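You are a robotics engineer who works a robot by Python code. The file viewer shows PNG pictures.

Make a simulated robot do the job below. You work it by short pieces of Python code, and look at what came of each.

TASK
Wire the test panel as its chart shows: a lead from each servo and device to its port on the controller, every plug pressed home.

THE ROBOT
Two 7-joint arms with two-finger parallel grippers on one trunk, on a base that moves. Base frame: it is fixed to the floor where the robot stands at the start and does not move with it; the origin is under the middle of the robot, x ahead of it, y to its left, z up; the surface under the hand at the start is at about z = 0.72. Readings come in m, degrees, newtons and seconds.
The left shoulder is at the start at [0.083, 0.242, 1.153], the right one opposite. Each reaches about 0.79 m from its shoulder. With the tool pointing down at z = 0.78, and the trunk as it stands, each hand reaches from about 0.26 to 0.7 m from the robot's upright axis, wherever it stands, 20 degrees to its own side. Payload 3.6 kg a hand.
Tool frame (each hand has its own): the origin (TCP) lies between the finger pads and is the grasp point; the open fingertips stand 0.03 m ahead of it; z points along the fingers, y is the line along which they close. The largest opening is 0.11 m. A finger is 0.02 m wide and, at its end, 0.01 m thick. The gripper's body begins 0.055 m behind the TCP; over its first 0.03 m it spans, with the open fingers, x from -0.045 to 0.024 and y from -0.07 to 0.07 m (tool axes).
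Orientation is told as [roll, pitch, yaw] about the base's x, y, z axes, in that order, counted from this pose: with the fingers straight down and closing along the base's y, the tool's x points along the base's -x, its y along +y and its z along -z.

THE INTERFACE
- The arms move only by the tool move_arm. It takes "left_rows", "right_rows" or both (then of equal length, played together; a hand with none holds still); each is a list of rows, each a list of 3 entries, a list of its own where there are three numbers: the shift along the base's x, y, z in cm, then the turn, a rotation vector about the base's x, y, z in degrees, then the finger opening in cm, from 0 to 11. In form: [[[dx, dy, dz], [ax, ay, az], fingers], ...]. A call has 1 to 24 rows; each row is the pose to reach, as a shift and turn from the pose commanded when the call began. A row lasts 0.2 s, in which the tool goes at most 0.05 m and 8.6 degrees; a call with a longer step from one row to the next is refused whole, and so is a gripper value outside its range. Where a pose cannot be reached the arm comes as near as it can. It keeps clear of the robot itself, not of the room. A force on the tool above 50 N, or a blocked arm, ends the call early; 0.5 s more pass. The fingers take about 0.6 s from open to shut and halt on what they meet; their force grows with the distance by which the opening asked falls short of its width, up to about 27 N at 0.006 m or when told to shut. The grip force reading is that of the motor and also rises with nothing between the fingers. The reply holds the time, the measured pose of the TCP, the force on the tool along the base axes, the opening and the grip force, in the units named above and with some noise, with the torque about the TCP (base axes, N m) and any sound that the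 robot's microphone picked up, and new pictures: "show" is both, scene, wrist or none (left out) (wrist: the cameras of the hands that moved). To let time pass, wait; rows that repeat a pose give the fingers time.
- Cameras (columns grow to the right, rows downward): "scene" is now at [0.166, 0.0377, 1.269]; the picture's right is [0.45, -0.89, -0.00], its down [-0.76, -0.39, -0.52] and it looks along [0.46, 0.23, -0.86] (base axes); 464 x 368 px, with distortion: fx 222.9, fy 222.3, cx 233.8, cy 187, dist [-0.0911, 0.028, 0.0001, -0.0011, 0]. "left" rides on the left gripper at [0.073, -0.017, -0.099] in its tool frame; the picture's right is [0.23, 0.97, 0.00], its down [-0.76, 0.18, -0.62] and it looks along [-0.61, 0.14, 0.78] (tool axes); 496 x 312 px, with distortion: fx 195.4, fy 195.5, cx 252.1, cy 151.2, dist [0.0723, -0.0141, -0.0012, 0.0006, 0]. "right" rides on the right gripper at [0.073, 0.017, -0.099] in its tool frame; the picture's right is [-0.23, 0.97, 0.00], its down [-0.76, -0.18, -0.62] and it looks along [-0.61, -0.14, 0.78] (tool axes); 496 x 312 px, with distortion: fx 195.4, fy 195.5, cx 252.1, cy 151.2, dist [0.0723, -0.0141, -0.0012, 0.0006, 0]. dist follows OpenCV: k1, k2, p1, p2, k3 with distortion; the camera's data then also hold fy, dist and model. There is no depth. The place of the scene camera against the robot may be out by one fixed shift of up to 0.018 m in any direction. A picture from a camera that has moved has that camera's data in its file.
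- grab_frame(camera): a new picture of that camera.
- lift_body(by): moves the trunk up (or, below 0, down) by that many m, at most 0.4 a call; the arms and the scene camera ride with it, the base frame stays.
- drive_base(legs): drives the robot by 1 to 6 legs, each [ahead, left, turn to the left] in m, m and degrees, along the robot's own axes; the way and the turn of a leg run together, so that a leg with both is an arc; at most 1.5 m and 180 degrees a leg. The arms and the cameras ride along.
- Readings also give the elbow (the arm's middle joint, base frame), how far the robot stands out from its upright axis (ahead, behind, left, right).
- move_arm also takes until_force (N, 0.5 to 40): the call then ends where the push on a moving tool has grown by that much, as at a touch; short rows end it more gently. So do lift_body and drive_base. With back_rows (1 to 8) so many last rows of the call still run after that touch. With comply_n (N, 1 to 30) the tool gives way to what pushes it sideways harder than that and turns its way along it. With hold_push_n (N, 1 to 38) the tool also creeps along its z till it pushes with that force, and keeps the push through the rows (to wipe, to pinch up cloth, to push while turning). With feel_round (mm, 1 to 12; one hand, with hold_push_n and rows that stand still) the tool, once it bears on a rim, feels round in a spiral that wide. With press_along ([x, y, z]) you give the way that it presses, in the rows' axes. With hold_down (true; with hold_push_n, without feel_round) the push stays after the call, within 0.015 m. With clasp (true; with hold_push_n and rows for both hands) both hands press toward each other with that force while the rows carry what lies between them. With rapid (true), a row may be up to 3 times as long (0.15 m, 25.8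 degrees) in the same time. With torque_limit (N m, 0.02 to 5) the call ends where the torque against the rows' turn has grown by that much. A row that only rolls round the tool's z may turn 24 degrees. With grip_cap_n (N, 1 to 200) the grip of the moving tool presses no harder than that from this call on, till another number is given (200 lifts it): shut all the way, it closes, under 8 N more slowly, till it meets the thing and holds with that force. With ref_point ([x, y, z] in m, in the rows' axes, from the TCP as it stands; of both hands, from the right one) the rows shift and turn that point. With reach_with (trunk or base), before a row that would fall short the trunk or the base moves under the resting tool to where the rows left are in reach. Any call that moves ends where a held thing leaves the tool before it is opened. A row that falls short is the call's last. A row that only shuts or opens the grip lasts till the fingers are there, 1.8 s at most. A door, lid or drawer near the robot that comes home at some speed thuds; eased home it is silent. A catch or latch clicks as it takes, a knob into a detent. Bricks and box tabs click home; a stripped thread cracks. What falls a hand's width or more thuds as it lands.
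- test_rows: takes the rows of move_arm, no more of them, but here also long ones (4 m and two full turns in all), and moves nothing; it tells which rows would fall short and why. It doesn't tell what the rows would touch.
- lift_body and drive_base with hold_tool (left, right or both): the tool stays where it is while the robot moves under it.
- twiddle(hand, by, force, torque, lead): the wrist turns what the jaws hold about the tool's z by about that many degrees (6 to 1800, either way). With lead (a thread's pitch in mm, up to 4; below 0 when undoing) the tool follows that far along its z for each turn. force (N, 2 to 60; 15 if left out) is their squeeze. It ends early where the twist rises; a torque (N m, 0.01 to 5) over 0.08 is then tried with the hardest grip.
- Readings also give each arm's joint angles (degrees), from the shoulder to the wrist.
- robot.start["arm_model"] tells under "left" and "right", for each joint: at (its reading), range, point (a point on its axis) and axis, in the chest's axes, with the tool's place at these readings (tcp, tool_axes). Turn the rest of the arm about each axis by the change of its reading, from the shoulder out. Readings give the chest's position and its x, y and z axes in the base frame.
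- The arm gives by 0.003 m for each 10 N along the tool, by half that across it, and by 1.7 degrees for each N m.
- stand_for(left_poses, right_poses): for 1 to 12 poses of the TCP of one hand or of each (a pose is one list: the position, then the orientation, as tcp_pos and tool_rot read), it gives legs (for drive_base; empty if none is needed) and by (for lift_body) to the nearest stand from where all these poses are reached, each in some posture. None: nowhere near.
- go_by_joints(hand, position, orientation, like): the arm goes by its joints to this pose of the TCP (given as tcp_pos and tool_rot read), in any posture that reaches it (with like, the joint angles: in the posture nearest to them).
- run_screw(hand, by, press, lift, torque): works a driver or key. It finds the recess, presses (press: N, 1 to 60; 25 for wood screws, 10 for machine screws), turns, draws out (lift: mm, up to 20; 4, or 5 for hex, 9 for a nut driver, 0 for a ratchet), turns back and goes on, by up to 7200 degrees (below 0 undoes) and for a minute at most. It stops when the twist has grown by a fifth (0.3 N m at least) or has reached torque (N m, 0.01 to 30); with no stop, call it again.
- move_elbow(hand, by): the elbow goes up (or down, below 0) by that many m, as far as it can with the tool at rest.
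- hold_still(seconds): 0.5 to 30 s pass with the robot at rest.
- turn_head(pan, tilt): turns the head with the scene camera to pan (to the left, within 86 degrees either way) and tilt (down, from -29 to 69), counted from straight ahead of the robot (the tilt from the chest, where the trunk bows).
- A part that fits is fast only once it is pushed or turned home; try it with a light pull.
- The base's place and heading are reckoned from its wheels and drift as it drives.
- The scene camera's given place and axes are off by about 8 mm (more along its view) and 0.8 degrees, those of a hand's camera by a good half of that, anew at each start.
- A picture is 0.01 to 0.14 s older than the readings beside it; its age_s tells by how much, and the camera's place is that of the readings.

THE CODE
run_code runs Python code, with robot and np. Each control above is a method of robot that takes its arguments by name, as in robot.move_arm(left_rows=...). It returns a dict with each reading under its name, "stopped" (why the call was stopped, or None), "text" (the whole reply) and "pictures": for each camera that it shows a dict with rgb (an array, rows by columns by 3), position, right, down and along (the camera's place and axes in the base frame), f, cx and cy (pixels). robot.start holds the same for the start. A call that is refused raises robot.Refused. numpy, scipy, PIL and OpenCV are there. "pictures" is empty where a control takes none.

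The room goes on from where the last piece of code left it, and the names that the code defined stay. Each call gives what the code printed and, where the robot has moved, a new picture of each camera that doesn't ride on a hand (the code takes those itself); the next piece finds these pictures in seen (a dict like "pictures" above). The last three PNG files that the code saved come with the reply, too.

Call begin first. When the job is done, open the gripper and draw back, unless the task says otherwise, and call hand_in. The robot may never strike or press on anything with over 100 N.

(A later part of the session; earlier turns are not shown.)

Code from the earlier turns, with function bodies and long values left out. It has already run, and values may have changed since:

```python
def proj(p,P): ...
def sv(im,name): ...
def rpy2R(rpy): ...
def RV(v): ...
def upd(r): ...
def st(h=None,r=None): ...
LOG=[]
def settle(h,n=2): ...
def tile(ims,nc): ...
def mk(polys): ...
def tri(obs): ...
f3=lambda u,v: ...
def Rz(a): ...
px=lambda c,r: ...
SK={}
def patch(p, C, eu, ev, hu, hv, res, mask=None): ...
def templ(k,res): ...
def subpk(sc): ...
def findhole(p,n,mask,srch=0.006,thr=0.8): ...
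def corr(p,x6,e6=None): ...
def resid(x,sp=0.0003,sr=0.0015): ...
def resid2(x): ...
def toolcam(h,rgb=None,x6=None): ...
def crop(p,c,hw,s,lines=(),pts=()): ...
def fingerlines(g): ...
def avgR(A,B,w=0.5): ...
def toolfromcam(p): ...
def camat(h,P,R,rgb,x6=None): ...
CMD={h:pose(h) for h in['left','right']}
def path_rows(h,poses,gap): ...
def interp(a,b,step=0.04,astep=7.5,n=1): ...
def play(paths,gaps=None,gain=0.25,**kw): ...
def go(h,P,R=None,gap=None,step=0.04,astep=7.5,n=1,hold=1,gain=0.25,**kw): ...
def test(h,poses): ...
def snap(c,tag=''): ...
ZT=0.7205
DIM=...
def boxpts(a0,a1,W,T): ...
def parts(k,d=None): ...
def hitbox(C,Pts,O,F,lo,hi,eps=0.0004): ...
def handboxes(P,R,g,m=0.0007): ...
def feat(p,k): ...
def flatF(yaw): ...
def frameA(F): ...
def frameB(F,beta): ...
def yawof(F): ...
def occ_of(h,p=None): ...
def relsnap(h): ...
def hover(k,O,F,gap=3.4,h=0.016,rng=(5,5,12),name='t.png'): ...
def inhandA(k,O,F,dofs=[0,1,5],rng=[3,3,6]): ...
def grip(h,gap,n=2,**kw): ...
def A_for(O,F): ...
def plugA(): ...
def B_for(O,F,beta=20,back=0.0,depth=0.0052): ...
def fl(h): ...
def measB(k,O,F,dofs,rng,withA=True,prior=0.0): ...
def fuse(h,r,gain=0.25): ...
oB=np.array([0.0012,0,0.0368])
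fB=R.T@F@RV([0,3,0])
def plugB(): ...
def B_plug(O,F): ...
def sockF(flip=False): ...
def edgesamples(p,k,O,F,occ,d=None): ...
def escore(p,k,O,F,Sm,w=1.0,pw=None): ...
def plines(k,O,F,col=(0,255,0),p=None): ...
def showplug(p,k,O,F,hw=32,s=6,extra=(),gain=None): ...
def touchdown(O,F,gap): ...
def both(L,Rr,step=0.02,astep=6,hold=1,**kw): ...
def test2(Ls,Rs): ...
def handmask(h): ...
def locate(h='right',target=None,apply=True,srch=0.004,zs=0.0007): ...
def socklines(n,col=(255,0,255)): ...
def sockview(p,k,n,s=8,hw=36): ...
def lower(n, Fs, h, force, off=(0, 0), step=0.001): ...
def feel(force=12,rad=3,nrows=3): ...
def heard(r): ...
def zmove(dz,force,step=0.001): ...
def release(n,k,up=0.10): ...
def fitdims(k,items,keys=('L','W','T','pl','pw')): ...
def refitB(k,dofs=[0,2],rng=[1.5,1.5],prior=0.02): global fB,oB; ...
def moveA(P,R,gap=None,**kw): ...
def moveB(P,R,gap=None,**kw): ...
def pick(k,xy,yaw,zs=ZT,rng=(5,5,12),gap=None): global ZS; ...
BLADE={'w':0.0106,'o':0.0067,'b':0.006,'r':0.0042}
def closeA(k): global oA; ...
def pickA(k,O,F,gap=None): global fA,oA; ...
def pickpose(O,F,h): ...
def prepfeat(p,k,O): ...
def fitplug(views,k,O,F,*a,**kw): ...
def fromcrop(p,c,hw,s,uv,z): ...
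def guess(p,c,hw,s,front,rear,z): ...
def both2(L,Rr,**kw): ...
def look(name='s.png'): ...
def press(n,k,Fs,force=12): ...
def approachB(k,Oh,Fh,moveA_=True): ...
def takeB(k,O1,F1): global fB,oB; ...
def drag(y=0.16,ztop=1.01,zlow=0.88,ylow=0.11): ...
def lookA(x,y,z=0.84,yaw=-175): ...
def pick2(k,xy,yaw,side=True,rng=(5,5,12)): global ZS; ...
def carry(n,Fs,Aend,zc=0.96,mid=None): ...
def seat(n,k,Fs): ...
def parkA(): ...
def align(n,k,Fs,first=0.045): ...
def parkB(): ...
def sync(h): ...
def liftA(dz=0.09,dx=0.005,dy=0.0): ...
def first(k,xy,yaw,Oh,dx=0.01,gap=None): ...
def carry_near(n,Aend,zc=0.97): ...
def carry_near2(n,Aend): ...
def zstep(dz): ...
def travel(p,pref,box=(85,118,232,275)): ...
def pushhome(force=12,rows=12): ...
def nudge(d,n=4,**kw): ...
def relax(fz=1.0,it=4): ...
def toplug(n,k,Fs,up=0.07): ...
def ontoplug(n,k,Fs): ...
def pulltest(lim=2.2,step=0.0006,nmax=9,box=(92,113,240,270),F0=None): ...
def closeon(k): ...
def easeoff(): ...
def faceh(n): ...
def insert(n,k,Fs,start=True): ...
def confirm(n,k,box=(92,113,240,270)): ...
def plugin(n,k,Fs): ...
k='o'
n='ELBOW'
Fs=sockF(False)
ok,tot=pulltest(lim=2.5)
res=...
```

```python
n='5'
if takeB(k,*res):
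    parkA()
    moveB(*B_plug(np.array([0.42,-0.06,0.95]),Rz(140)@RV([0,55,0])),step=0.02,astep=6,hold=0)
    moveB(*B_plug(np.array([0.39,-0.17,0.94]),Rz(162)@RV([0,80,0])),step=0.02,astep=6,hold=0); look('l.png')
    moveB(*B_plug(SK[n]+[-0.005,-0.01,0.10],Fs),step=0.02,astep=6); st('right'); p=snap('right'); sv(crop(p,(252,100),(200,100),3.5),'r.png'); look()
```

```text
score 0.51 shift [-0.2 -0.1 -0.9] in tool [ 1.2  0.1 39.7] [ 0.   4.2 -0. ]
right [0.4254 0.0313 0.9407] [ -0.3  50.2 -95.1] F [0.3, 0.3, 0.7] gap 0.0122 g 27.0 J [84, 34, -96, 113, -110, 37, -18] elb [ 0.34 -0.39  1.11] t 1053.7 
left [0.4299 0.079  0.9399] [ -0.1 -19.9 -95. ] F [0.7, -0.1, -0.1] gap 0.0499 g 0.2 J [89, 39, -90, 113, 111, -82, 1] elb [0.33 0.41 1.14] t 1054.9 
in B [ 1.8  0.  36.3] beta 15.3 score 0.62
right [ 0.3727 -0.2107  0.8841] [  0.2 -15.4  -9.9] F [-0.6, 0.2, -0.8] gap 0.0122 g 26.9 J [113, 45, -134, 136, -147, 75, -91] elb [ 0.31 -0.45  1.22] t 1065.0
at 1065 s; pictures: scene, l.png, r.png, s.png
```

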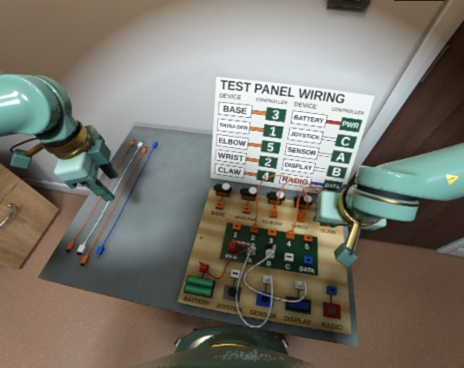

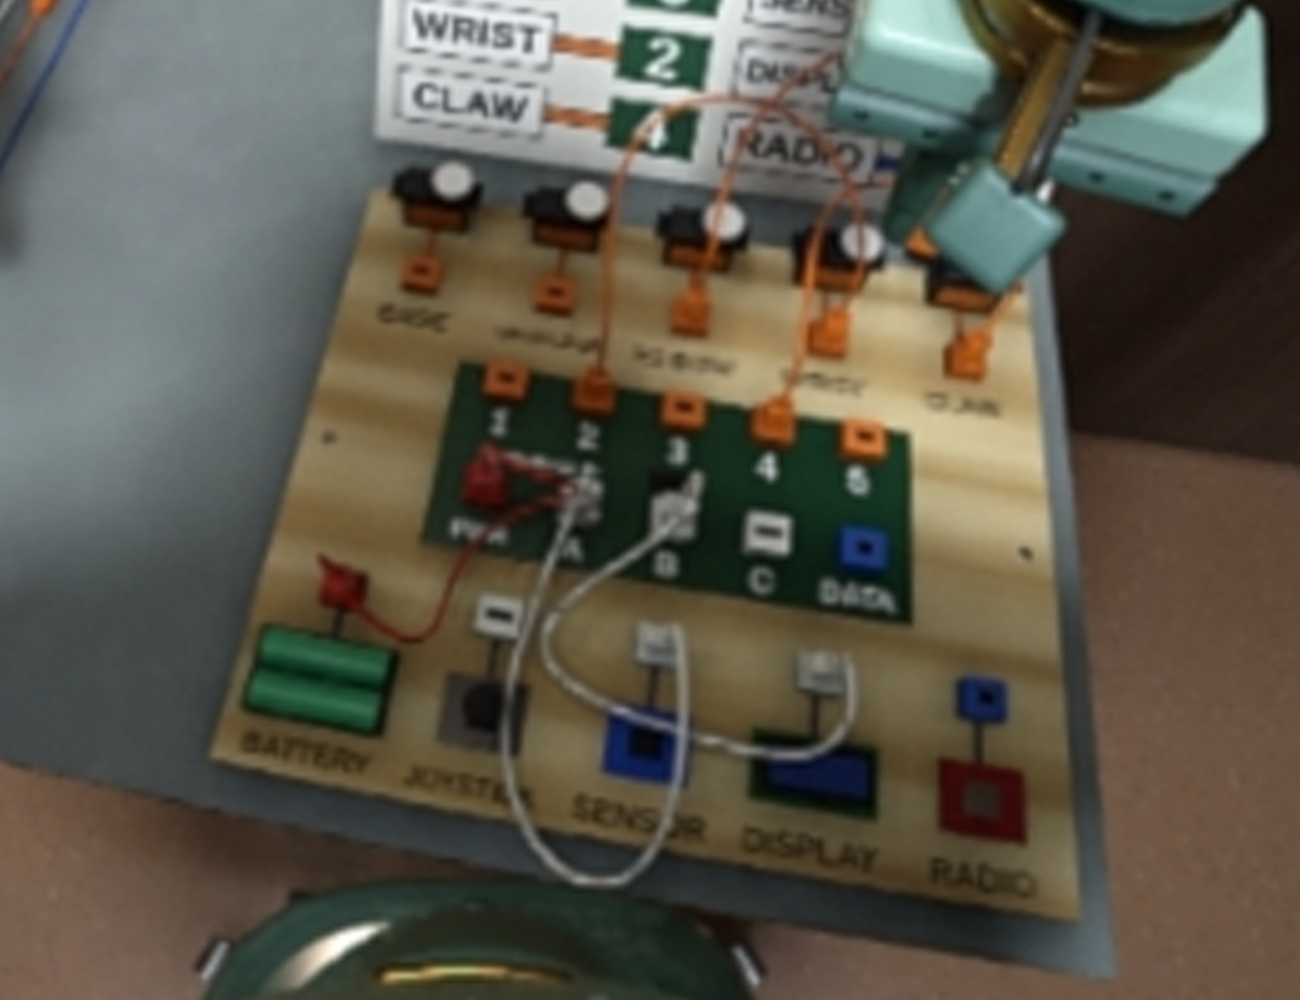

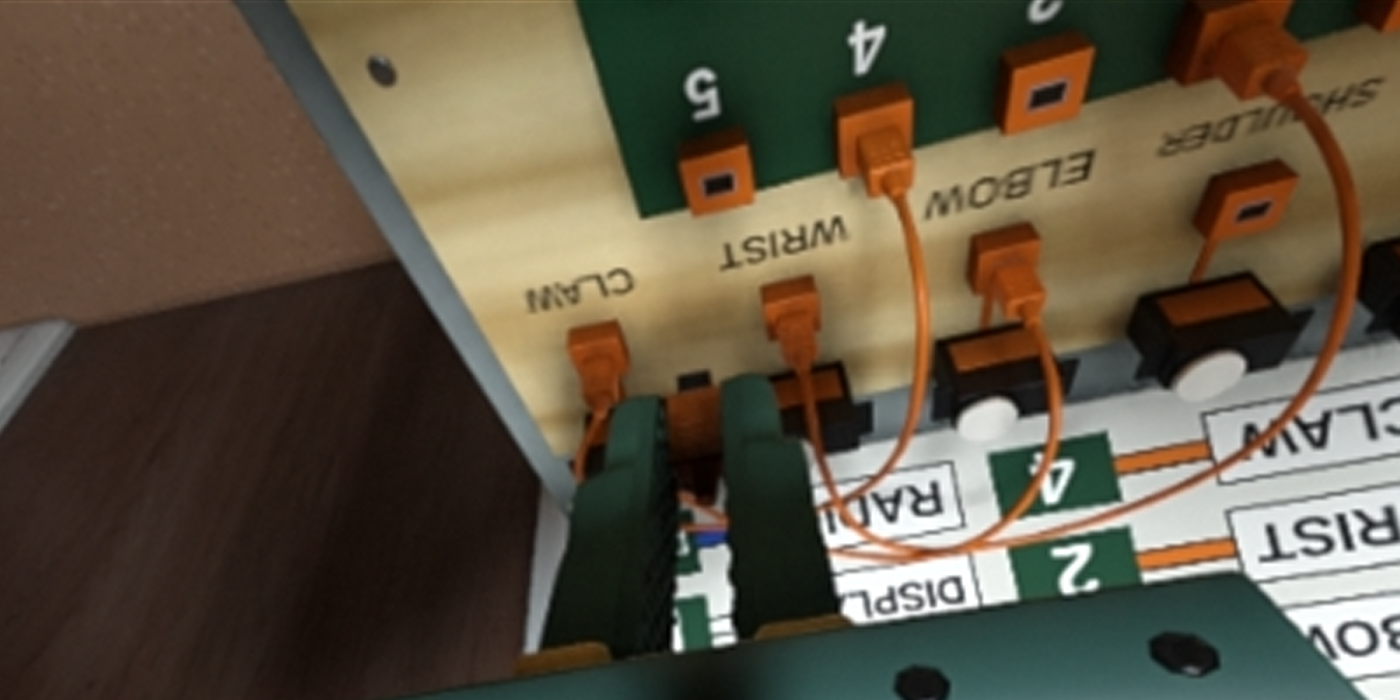

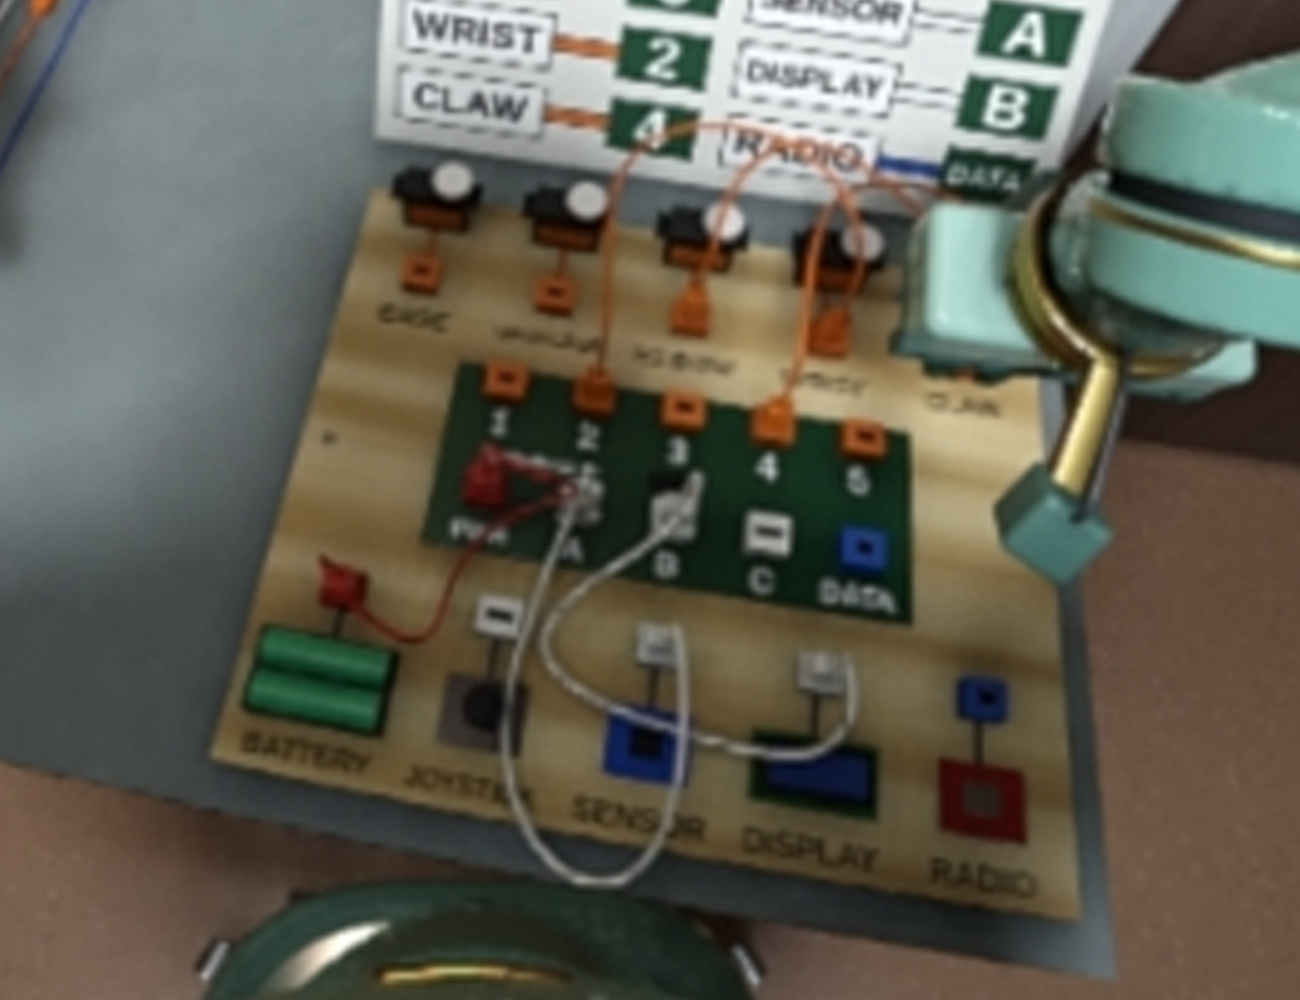

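```python
align(n,k,Fs); print(np.round(oB*1000,1),np.degrees(np.arctan2(fB[0,0],fB[2,0])))
pb=relsnap('right'); O,F=plugB(); print(fitplug([(pb,occ_of('right',pb))],k,O,F,[0,2,4],[1.5,1.5,6],prior=0.01)[2:])
```

```text
refit [ 0.5 -0.2] score 0.56
holes {'SHOULDER': [2.0, 1.5], '3': [1.7, 1.1], 'DATA': [1.7, 0.6]} corr [-1.6 -0.5 -0.4]
holes {'SHOULDER': [-0.9, -0.4], '3': [-0.5, -0.0], 'DATA': [-0.0, 0.4]} corr [-0.1 -0.3  0.4]
right [ 0.3798 -0.2001  0.7991] [  0.1 -15.4  -9.9] F [1.0, 1.3, 0.4] gap 0.0122 g 27.1 J [98, 39, -135, 125, -157, 71, -84] elb [ 0.33 -0.42  1.16] t 1070.0 
[ 1.7  0.  36.8] 15.255463664851177
(np.float64(0.46497444782192066), array([ 0.00686844, -0.12045383,  2.86612727]))
at 1070 s; pictures: scene, t.png
```

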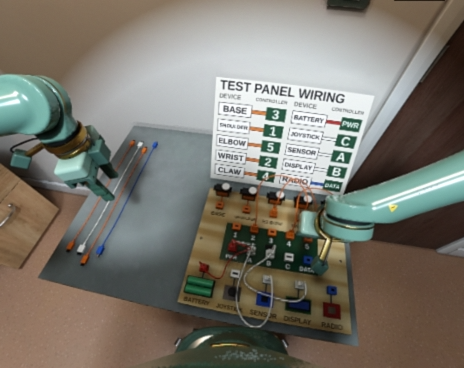

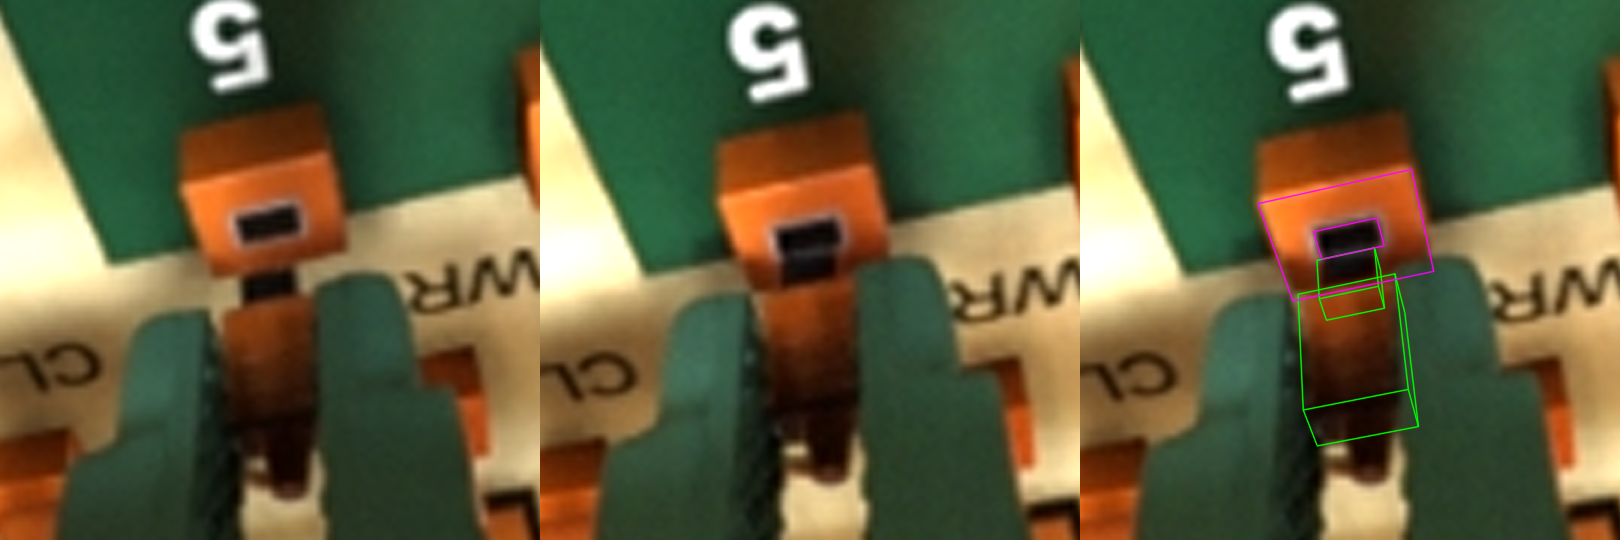

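```python
ok=plugin(n,k,Fs)
if ok: parkB()
look()
```

```text
8.2 [-1.5, 0.3, -0.1]  | 7.2 [-1.8, 0.1, 0.6]  | 8.3 [-1.1, 0.2, 1.4]  | 6.1 [-0.8, 0.0, 2.4]  | 5.7 [-1.4, -0.5, 4.3]  | 5.1 [-0.9, -0.4, 5.0]  | 5.7 [-1.6, -1.1, 5.7]  | 5.4 [-4.3, -0.6, 6.8]  | 
snap False h 5.4
moved [ 0.9  0.1 -4.4] turn [-0.1 -0.3  0. ] F [-0.8, 0.1, -0.2] t 1078.2
['the right tool went since the first touch: [-0.0005, 0.0001, -0.0036]', 'heard: snap', 'stopped in row 3 (right hand): it sank and bears again, or is held from two sides; the commanded pose is now the measured one']
h 1.0
F [-1.8, 0.3, 0.5] []
right [ 0.3816 -0.2     0.7859] [  0.  -15.6  -9.8] F [0.5, -0.3, -0.5] gap 0.02 g 0.1 J [96, 38, -135, 123, -158, 70, -84] elb [ 0.33 -0.41  1.15] t 1079.4 
d [0. 0. 1.] F [0.5, -0.2, 0.1] T [0.01, 0.02, -0.04] [] 
right [ 0.3811 -0.1991  0.7876] [  0.  -15.6  -9.8] F [1.0, -1.3, -0.2] gap 0.0119 g 26.9 J [96, 38, -135, 123, -158, 70, -84] elb [ 0.33 -0.42  1.15] t 1081.3 
d [0.  0.  0.6] F [-0.7, 0.4, 0.6] T [0.01, 0.06, -0.01] [] 
   z 0.2 pic (1.0, np.float32(0.03), np.float32(-0.05))
d [0.  0.  0.6] F [1.1, 0.8, -2.8] T [0.02, 0.0, 0.03] [] 
   z 0.3 pic (0.99, np.float32(0.08), np.float32(-0.1))
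   mean F [0.5, 0.5, -3.4]
HOLDS
d [ 0.   0.  -0.8] F [1.9, 1.2, -4.0] T [0.02, -0.05, 0.0] [] 
d [ 0.   0.  -0.8] F [1.2, -0.4, 0.1] T [0.01, -0.03, 0.03] [] 
d [ 0.   0.  -0.8] F [1.3, 0.3, 1.3] T [-0.01, -0.08, -0.03] [] 
right [ 0.3824 -0.2003  0.7864] [  0.  -15.8  -9.7] F [-0.1, -1.2, 0.6] gap 0.0267 g 0.0 J [96, 38, -135, 123, -159, 70, -83] elb [ 0.33 -0.42  1.15] t 1088.3
at 1096 s; pictures: scene, t.png, r.png, s.png
```

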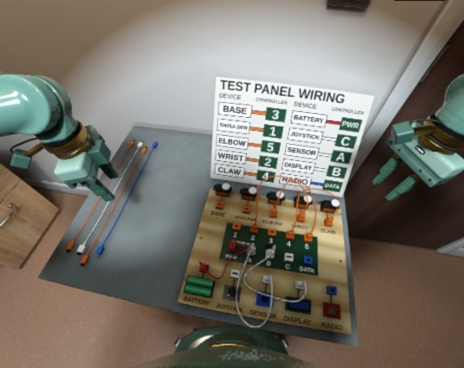

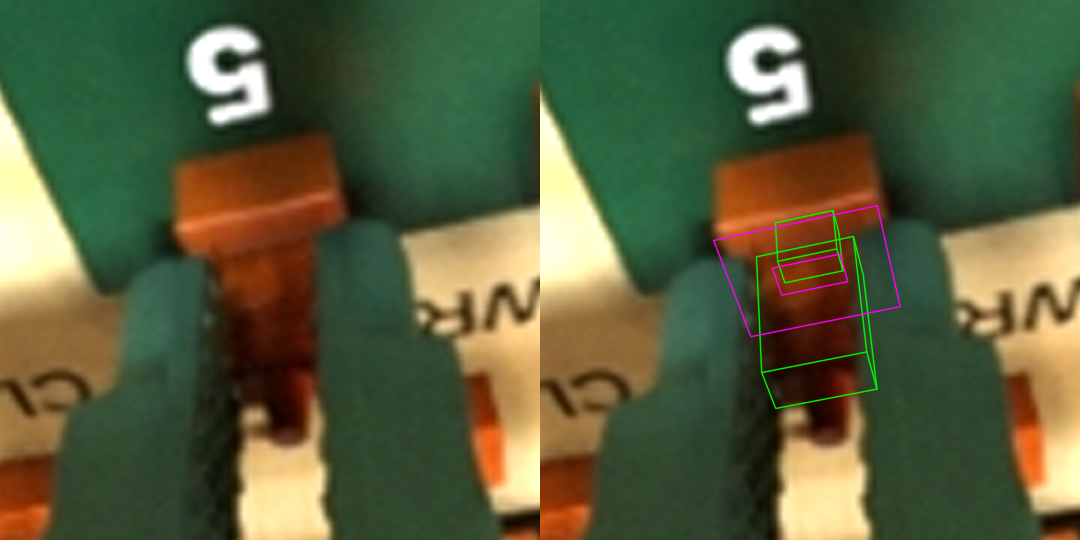

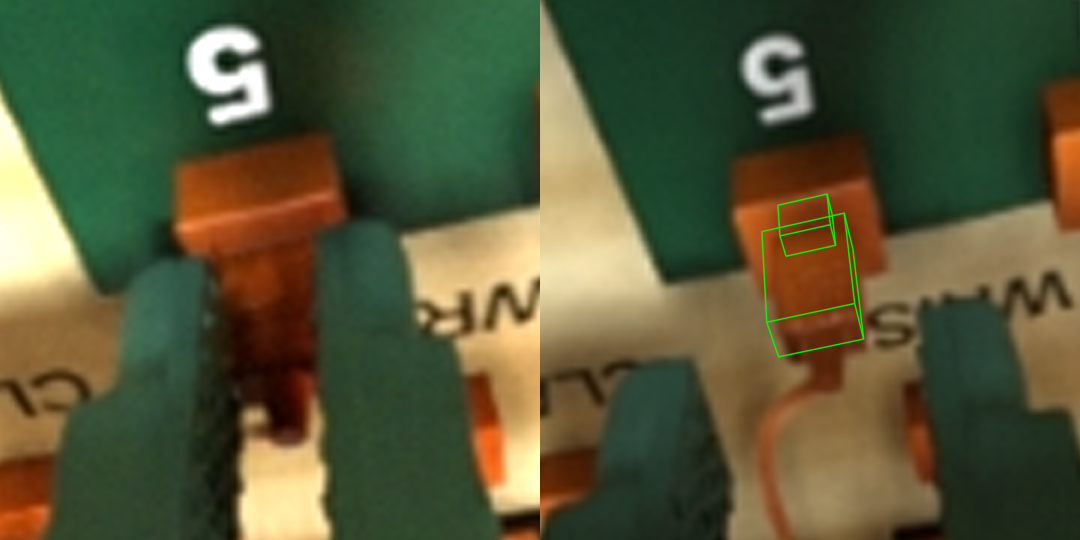

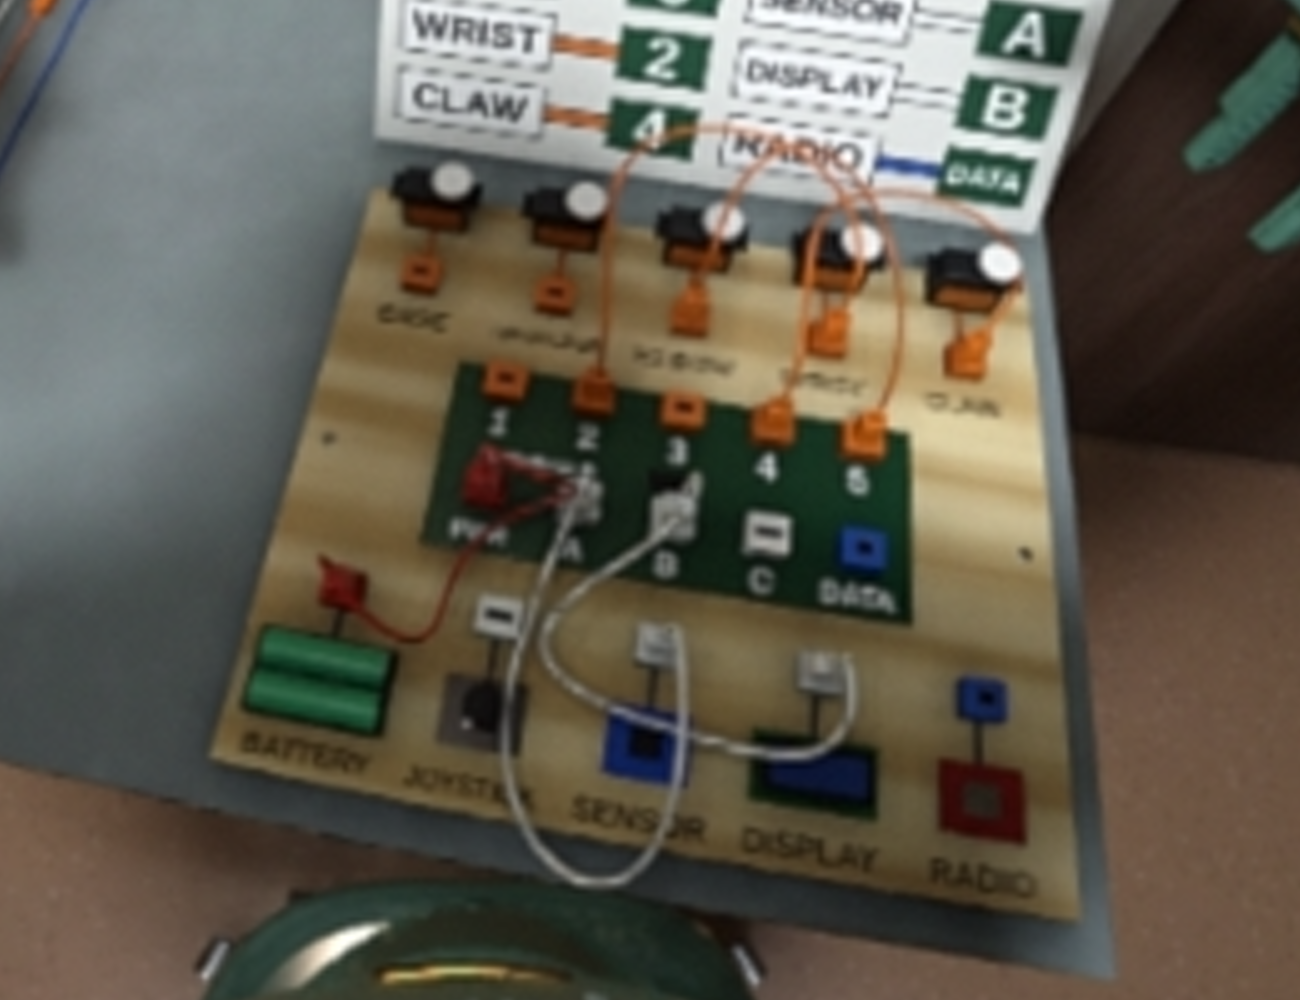

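```python
k='b'; ZS=ZT; O=np.array([0.3435,0.3556,ZS+DIM[k]['T']/2]); F=flatF(170)
R=Rz(-75)@frameA(F); P=O+R[:,0]*(-0.012)-F[:,0]*0.008; P[2]=0.785
moveA(P+[0,0,0.03],R,gap=10,hold=0); moveA(P,R,hold=3); v_side=relsnap('left'); sv(crop(v_side,(248,156),(248,156),2.5),'l.png')
moveA(P+[0,0,0.02],R,hold=0)
moveA(*pickpose(O,F,0.05),gap=3.4,hold=0)
O,F=hover(k,O,F,h=0.018,rng=(5,5,12),name='r.png'); v_top=camat('left',*CMD['left'],LOG[-1]['rgb']); v_top['st']=LOG[-1]['st']
ims=[]
for v in (v_top,v_side):
    O1,F1,s,vv=fitplug([(v,occ_of('left',v))],k,O,F,[0,1,5],[3,3,5]); print(np.round(O1,4),yawof(F1),s,vv)
    c=proj(v,O1-F1[:,0]*0.006)[0]; q=dict(v,rgb=np.clip(np.asarray(v['rgb'])*1.8,0,255))
    ims.append(np.hstack([crop(q,c,26,11),crop(q,c,26,11,plines(k,O1,F1,p=v))]))
sv(np.vstack(ims),'t.png')
```

```text
plug [0.3441 0.356  0.7255] 169.2 score 0.55 shift [-0.5 -0.4 -0.8]
[0.3429 0.3561 0.7255] 169.63358423437487 0.5381240282217787 [1.21013611 0.11661125 0.4334277 ]
[0.344  0.3543 0.7255] 171.7137273339784 0.3831558590637535 [-0.16231562  1.37472348  2.5135708 ]
at 1103 s; pictures: scene, l.png, r.png, t.png
```

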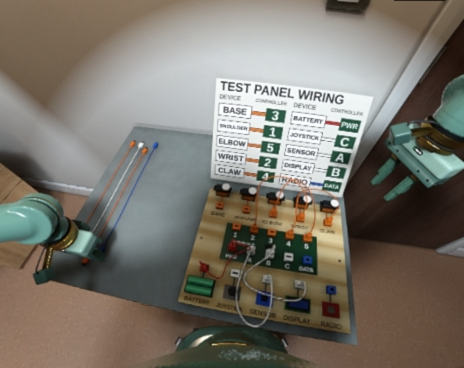

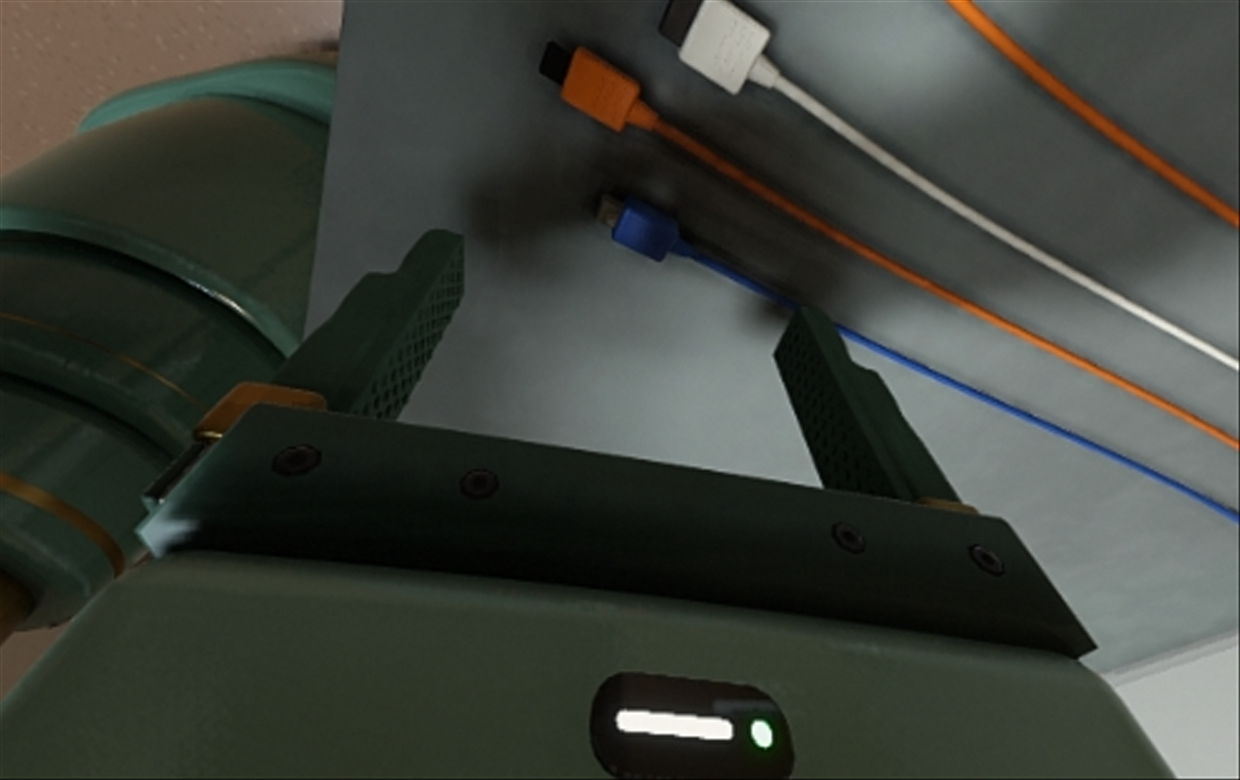

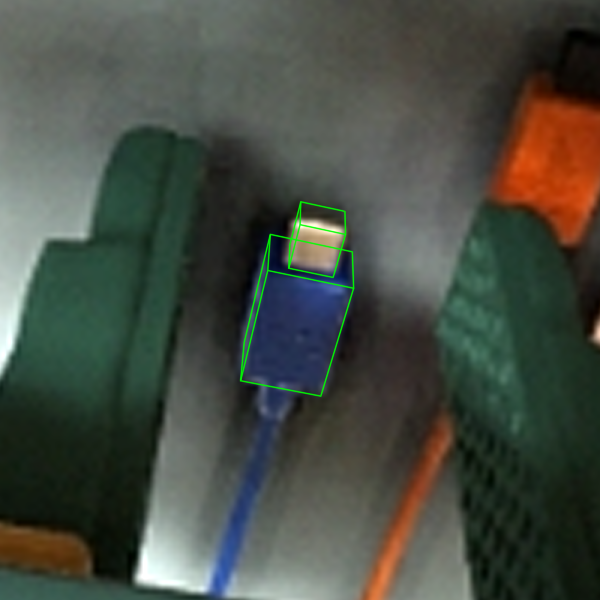

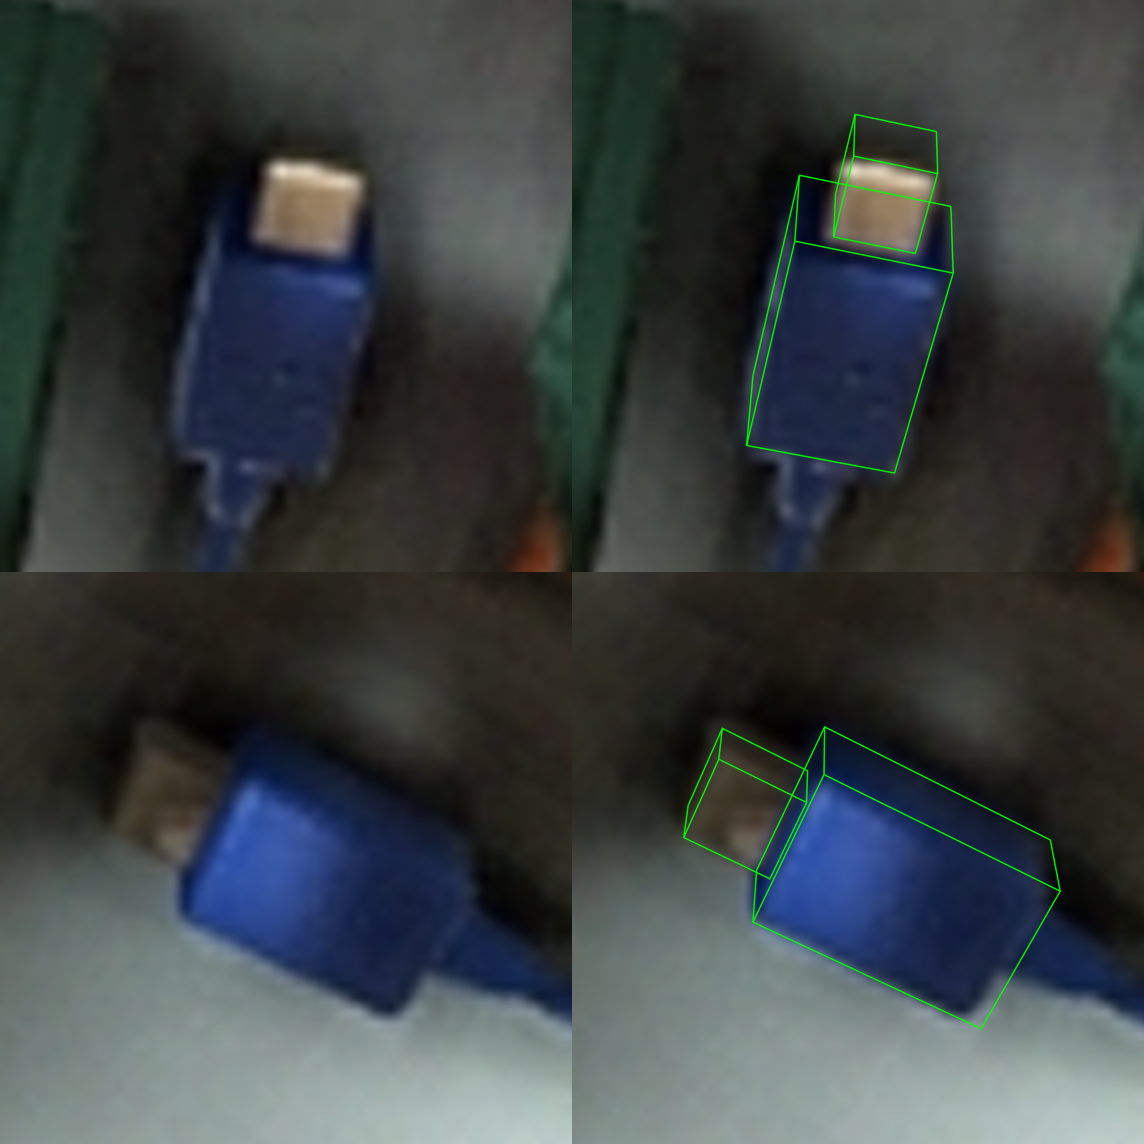

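```python
NEXT={}
NEXT['o2']=guess(v_side,(248,156),(248,156),2.5,(570,74),(628,110),ZT+0.007)
NEXT['w']=guess(v_side,(248,156),(248,156),2.5,(694,22),(751,63),ZT+0.007)
DIM['b']=dict(L=0.0197,W=0.013,T=0.011,pl=0.0075,pw=0.008,pt=0.007); BLADE['b']=0.007
go('left',CMD['left'][0]+[0,0,0.02],hold=0)
res=first('b',(0.3435,0.356),170,[0.35,0.18,0.87],dx=0.02)
```

```text
[0.3189 0.389  0.7275] 169.8 18.3
[0.3474 0.4099 0.7275] 169.3 18.7
plug [0.3418 0.356  0.726 ] 169.6 score 0.54 shift [ 1.7  0.4 -0.4]
STOPPED stopped in row 9 (left hand): the force on the tool changed by as much as was asked; the commanded pose now lies on the row's line, as far along as the tool got
touch at 0.7188 [-0.5, 0.0, 1.3]
score 0.56 shift [-1.6 -0.2 -0.8] in tool [-13.4   0.3  25.5] [-0.  -0.  -0.8]
score 0.54 shift [-1.3  0.3  0.9] in tool [-13.1  -0.4  25.5] [-0.   0.   0.9]
score 0.55 shift [ 0.5 -0.1 -0.9] in tool [-11.3   0.2  25.5] [ 0.  -0.  -0.9]
left [0.3331 0.3567 0.7514] [-0.1  0.  -9.9] F [0.3, -0.4, 1.0] gap 0.0061 g 26.7 J [63, 72, -100, 114, 77, -67, 61] elb [0.17 0.53 1.11] t 1112.6 
True
score 0.47 shift [-0.9  1.5 -1.4  0.5] in tool [ 0.3 -2.3 49.5] [-0.   0.5  0. ]
left [0.3443 0.1943 0.8898] [ -0.1 -12.  -70.1] F [0.1, 0.0, 0.8] gap 0.0061 g 26.9 J [77, 61, -92, 136, 92, -85, 30] elb [0.23 0.5  1.12] t 1121.7 
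right [0.3679 0.14   0.8949] [ -0.3  58.  -70.3] F [-0.4, 0.8, -0.6] gap 0.0318 g 0.1 J [76, 13, -98, 92, -76, 38, -67] elb [ 0.36 -0.29  1.06] t 1121.7
at 1122 s; pictures: scene, r.png, l.png, t.png
```

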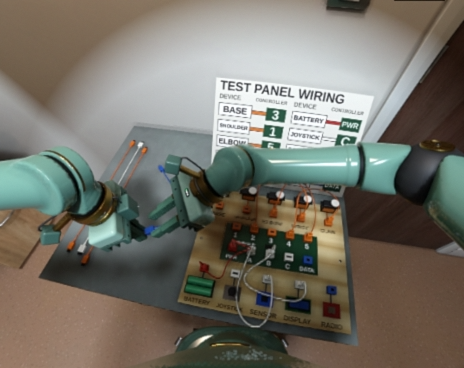

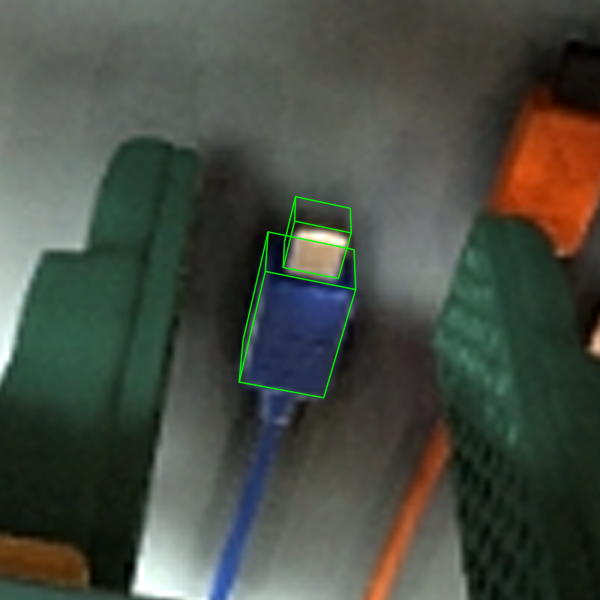

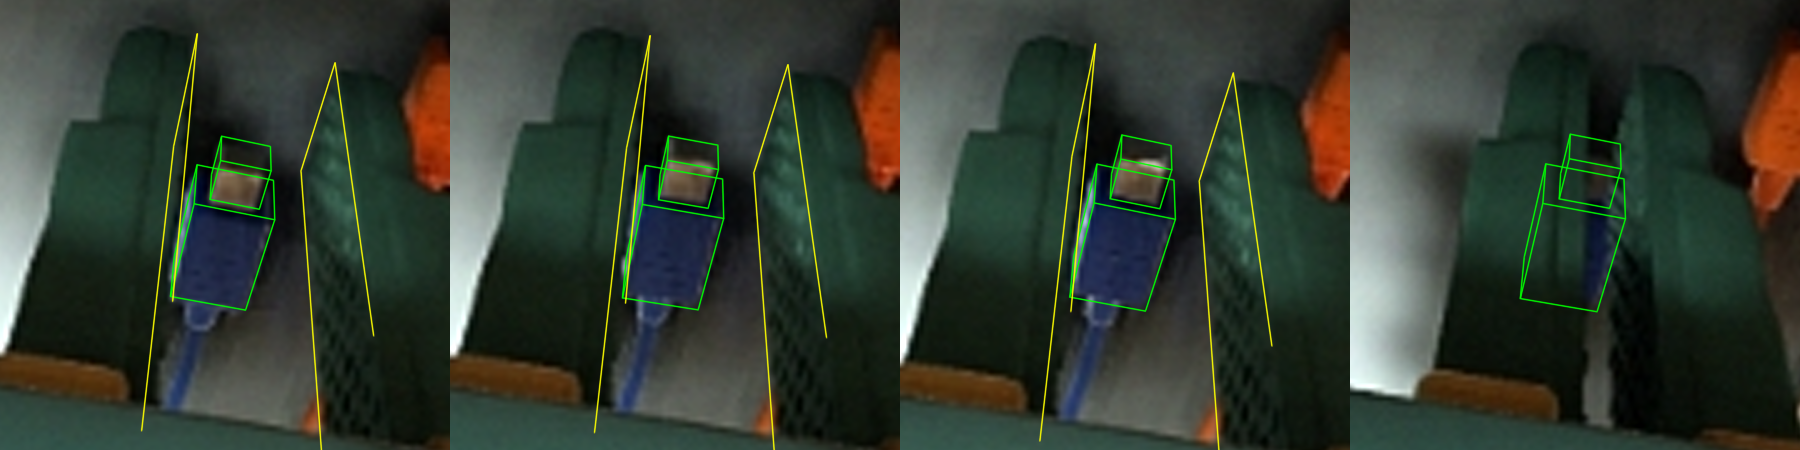

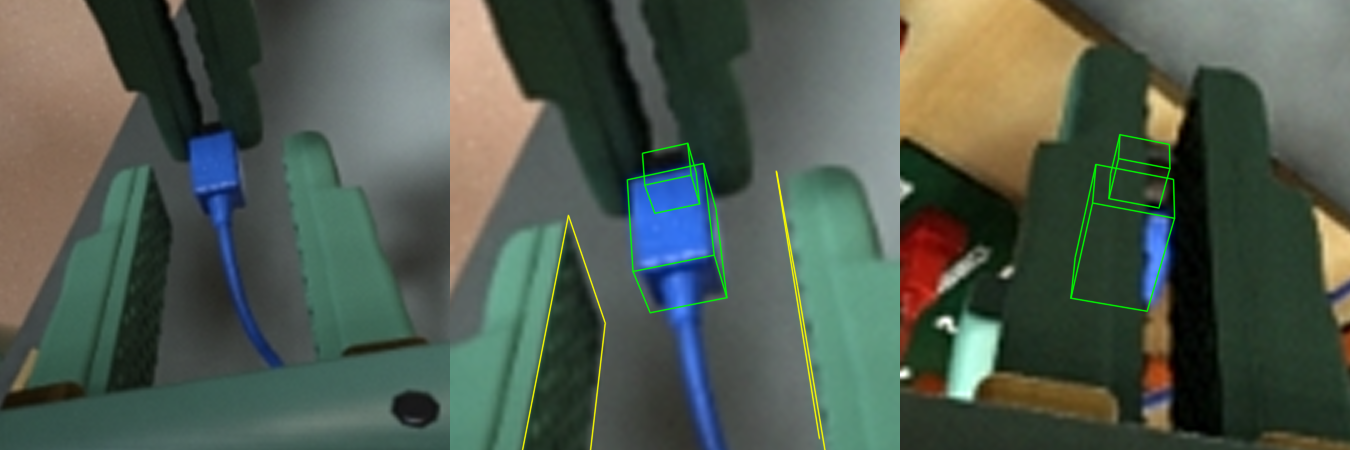

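```python
BLADE['b']=0.0061; DIM['b']=dict(L=0.0197,W=0.013,T=0.0105,pl=0.0075,pw=0.0072,pt=0.0065)
if takeB(k,*res):
    drag(0.18,1.0,0.88,0.12); p=lookA(0.55,0.18)
```

```text
score 0.51 shift [ 0.2 -1.3 -0.7] in tool [ 1.5  1.3 40. ] [-0.   0.5  0. ]
right [0.3622 0.1481 0.8845] [ -0.5  58.  -70.4] F [-1.2, 0.1, -0.6] gap 0.0118 g 27.3 J [75, 12, -98, 90, -76, 37, -67] elb [ 0.35 -0.28  1.06] t 1124.3 
left [0.3442 0.1944 0.89  ] [ -0.2 -12.  -70.1] F [0.0, -0.2, 0.6] gap 0.0503 g 0.1 J [77, 61, -92, 136, 92, -85, 30] elb [0.23 0.5  1.12] t 1125.5 
in B [ 2.3  0.  36.8] beta 19.0 score 0.59
left [0.5512 0.1803 0.8399] [ 1.00e-01  2.00e-01 -1.75e+02] F [-0.2, -0.2, 0.7] gap 0.0803 g 0.0 J [76, 30, -83, 77, 102, -98, -98] elb [0.34 0.37 1.08] t 1138.1 
right [0.3124 0.1161 0.9165] [  0.    9.1 -29.9] F [0.9, -0.1, 0.6] gap 0.0118 g 27.2 J [109, -10, -114, 97, -93, 67, -68] elb [ 0.37 -0.16  1.23] t 1138.1
at 1138 s; pictures: scene, t.png, l.png
```

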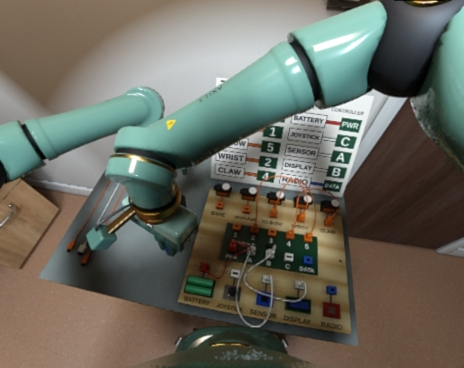

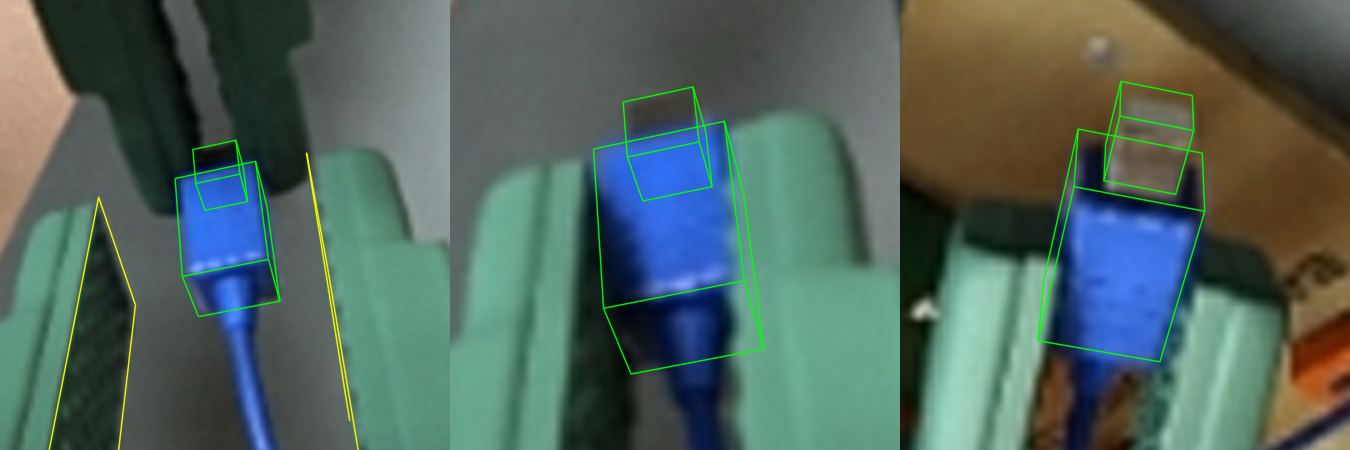

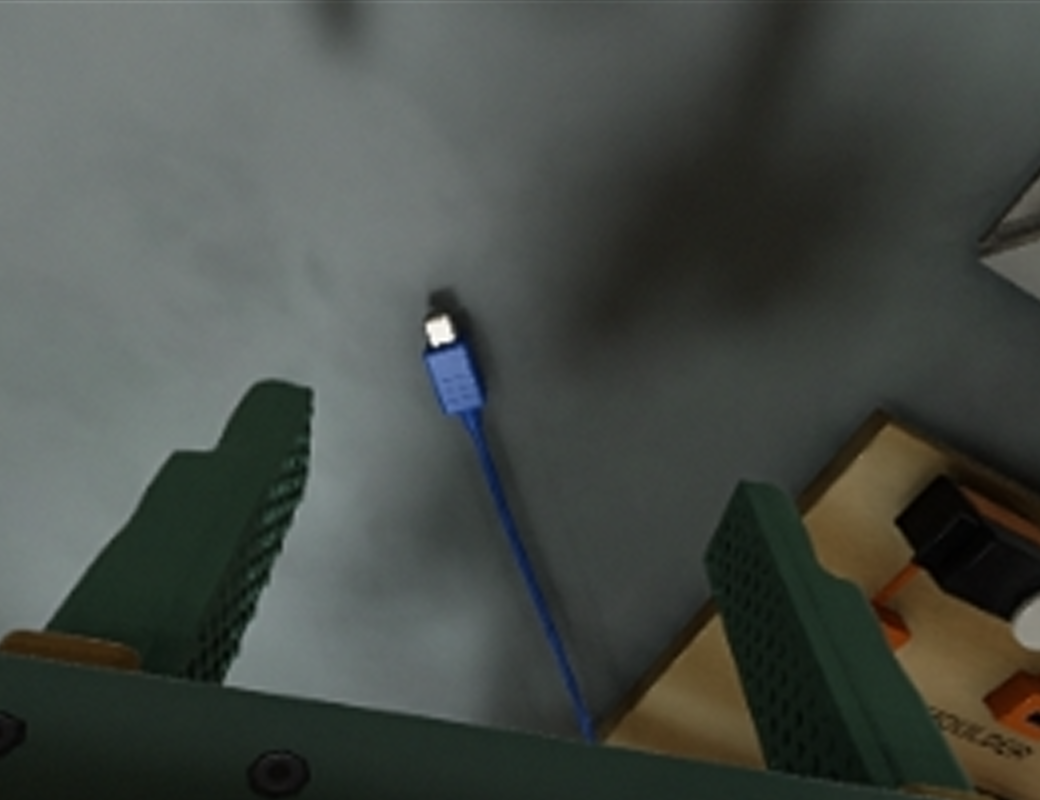

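```python
xy,yaw=guess(p,(252,100),(130,100),4,(445,349),(465,410),ZT+DIM[k]['T'])
ok=pick2(k,xy,yaw); print(ok); st()
if ok:
    n='DATA'; Fs=sockF(True)
    liftA(0.10,-0.01)
    both2(A_for(np.array([0.46,0.17,0.97]),Rz(45)@RV([0,5,0])),B_plug(np.array([0.35,-0.03,0.97]),Rz(120)@RV([0,30,0])),hold=0); st()
```

```text
[0.5396 0.1989 0.731 ] 32.5 18.4
plug [0.5392 0.1981 0.7258] 32.8 score 0.56 shift [-0.7 -0.5  0.2]
side fit [ 1.1 -0.2  2.8] 0.57
STOPPED stopped in row 8 (left hand): the force on the tool changed by as much as was asked; the commanded pose now lies on the row's line, as far along as the tool got
touch at 0.7202 [-0.1, -0.1, -0.3]
score 0.55 shift [-0.   0.5 -0.8] in tool [-11.8  -0.4  25.8] [ 0.  -0.  -0.8]
left [0.5487 0.2048 0.7502] [   0.     0.  -147.5] F [0.6, 0.1, 1.3] gap 0.0062 g 26.9 J [70, 27, -87, 65, 94, -83, -83] elb [0.33 0.36 1.05] t 1149.2 
True
left [0.5487 0.2048 0.7502] [   0.     0.  -147.5] F [0.6, 0.1, 1.3] gap 0.0062 g 26.9 J [70, 27, -87, 65, 94, -83, -83] elb [0.33 0.36 1.05] t 1149.2 
right [0.3124 0.116  0.9164] [  0.    9.1 -29.9] F [-0.5, 0.0, -0.1] gap 0.0118 g 27.2 J [109, -10, -114, 97, -93, 67, -68] elb [ 0.37 -0.16  1.23] t 1149.2 
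left [0.4706 0.1792 0.9912] [   0.   -5. -135.] F [0.7, 0.7, 0.0] gap 0.0062 g 26.7 J [96, 43, -88, 105, 128, -109, -38] elb [0.32 0.44 1.18] t 1154.0 
right [ 0.3636 -0.0538  0.9959] [  0.3  41.  -59.9] F [-0.1, 0.5, -0.3] gap 0.0118 g 27.0 J [102, 42, -103, 117, -74, 62, -77] elb [ 0.32 -0.43  1.19] t 1154.0
at 1154 s; pictures: scene, r.png, t.png
```

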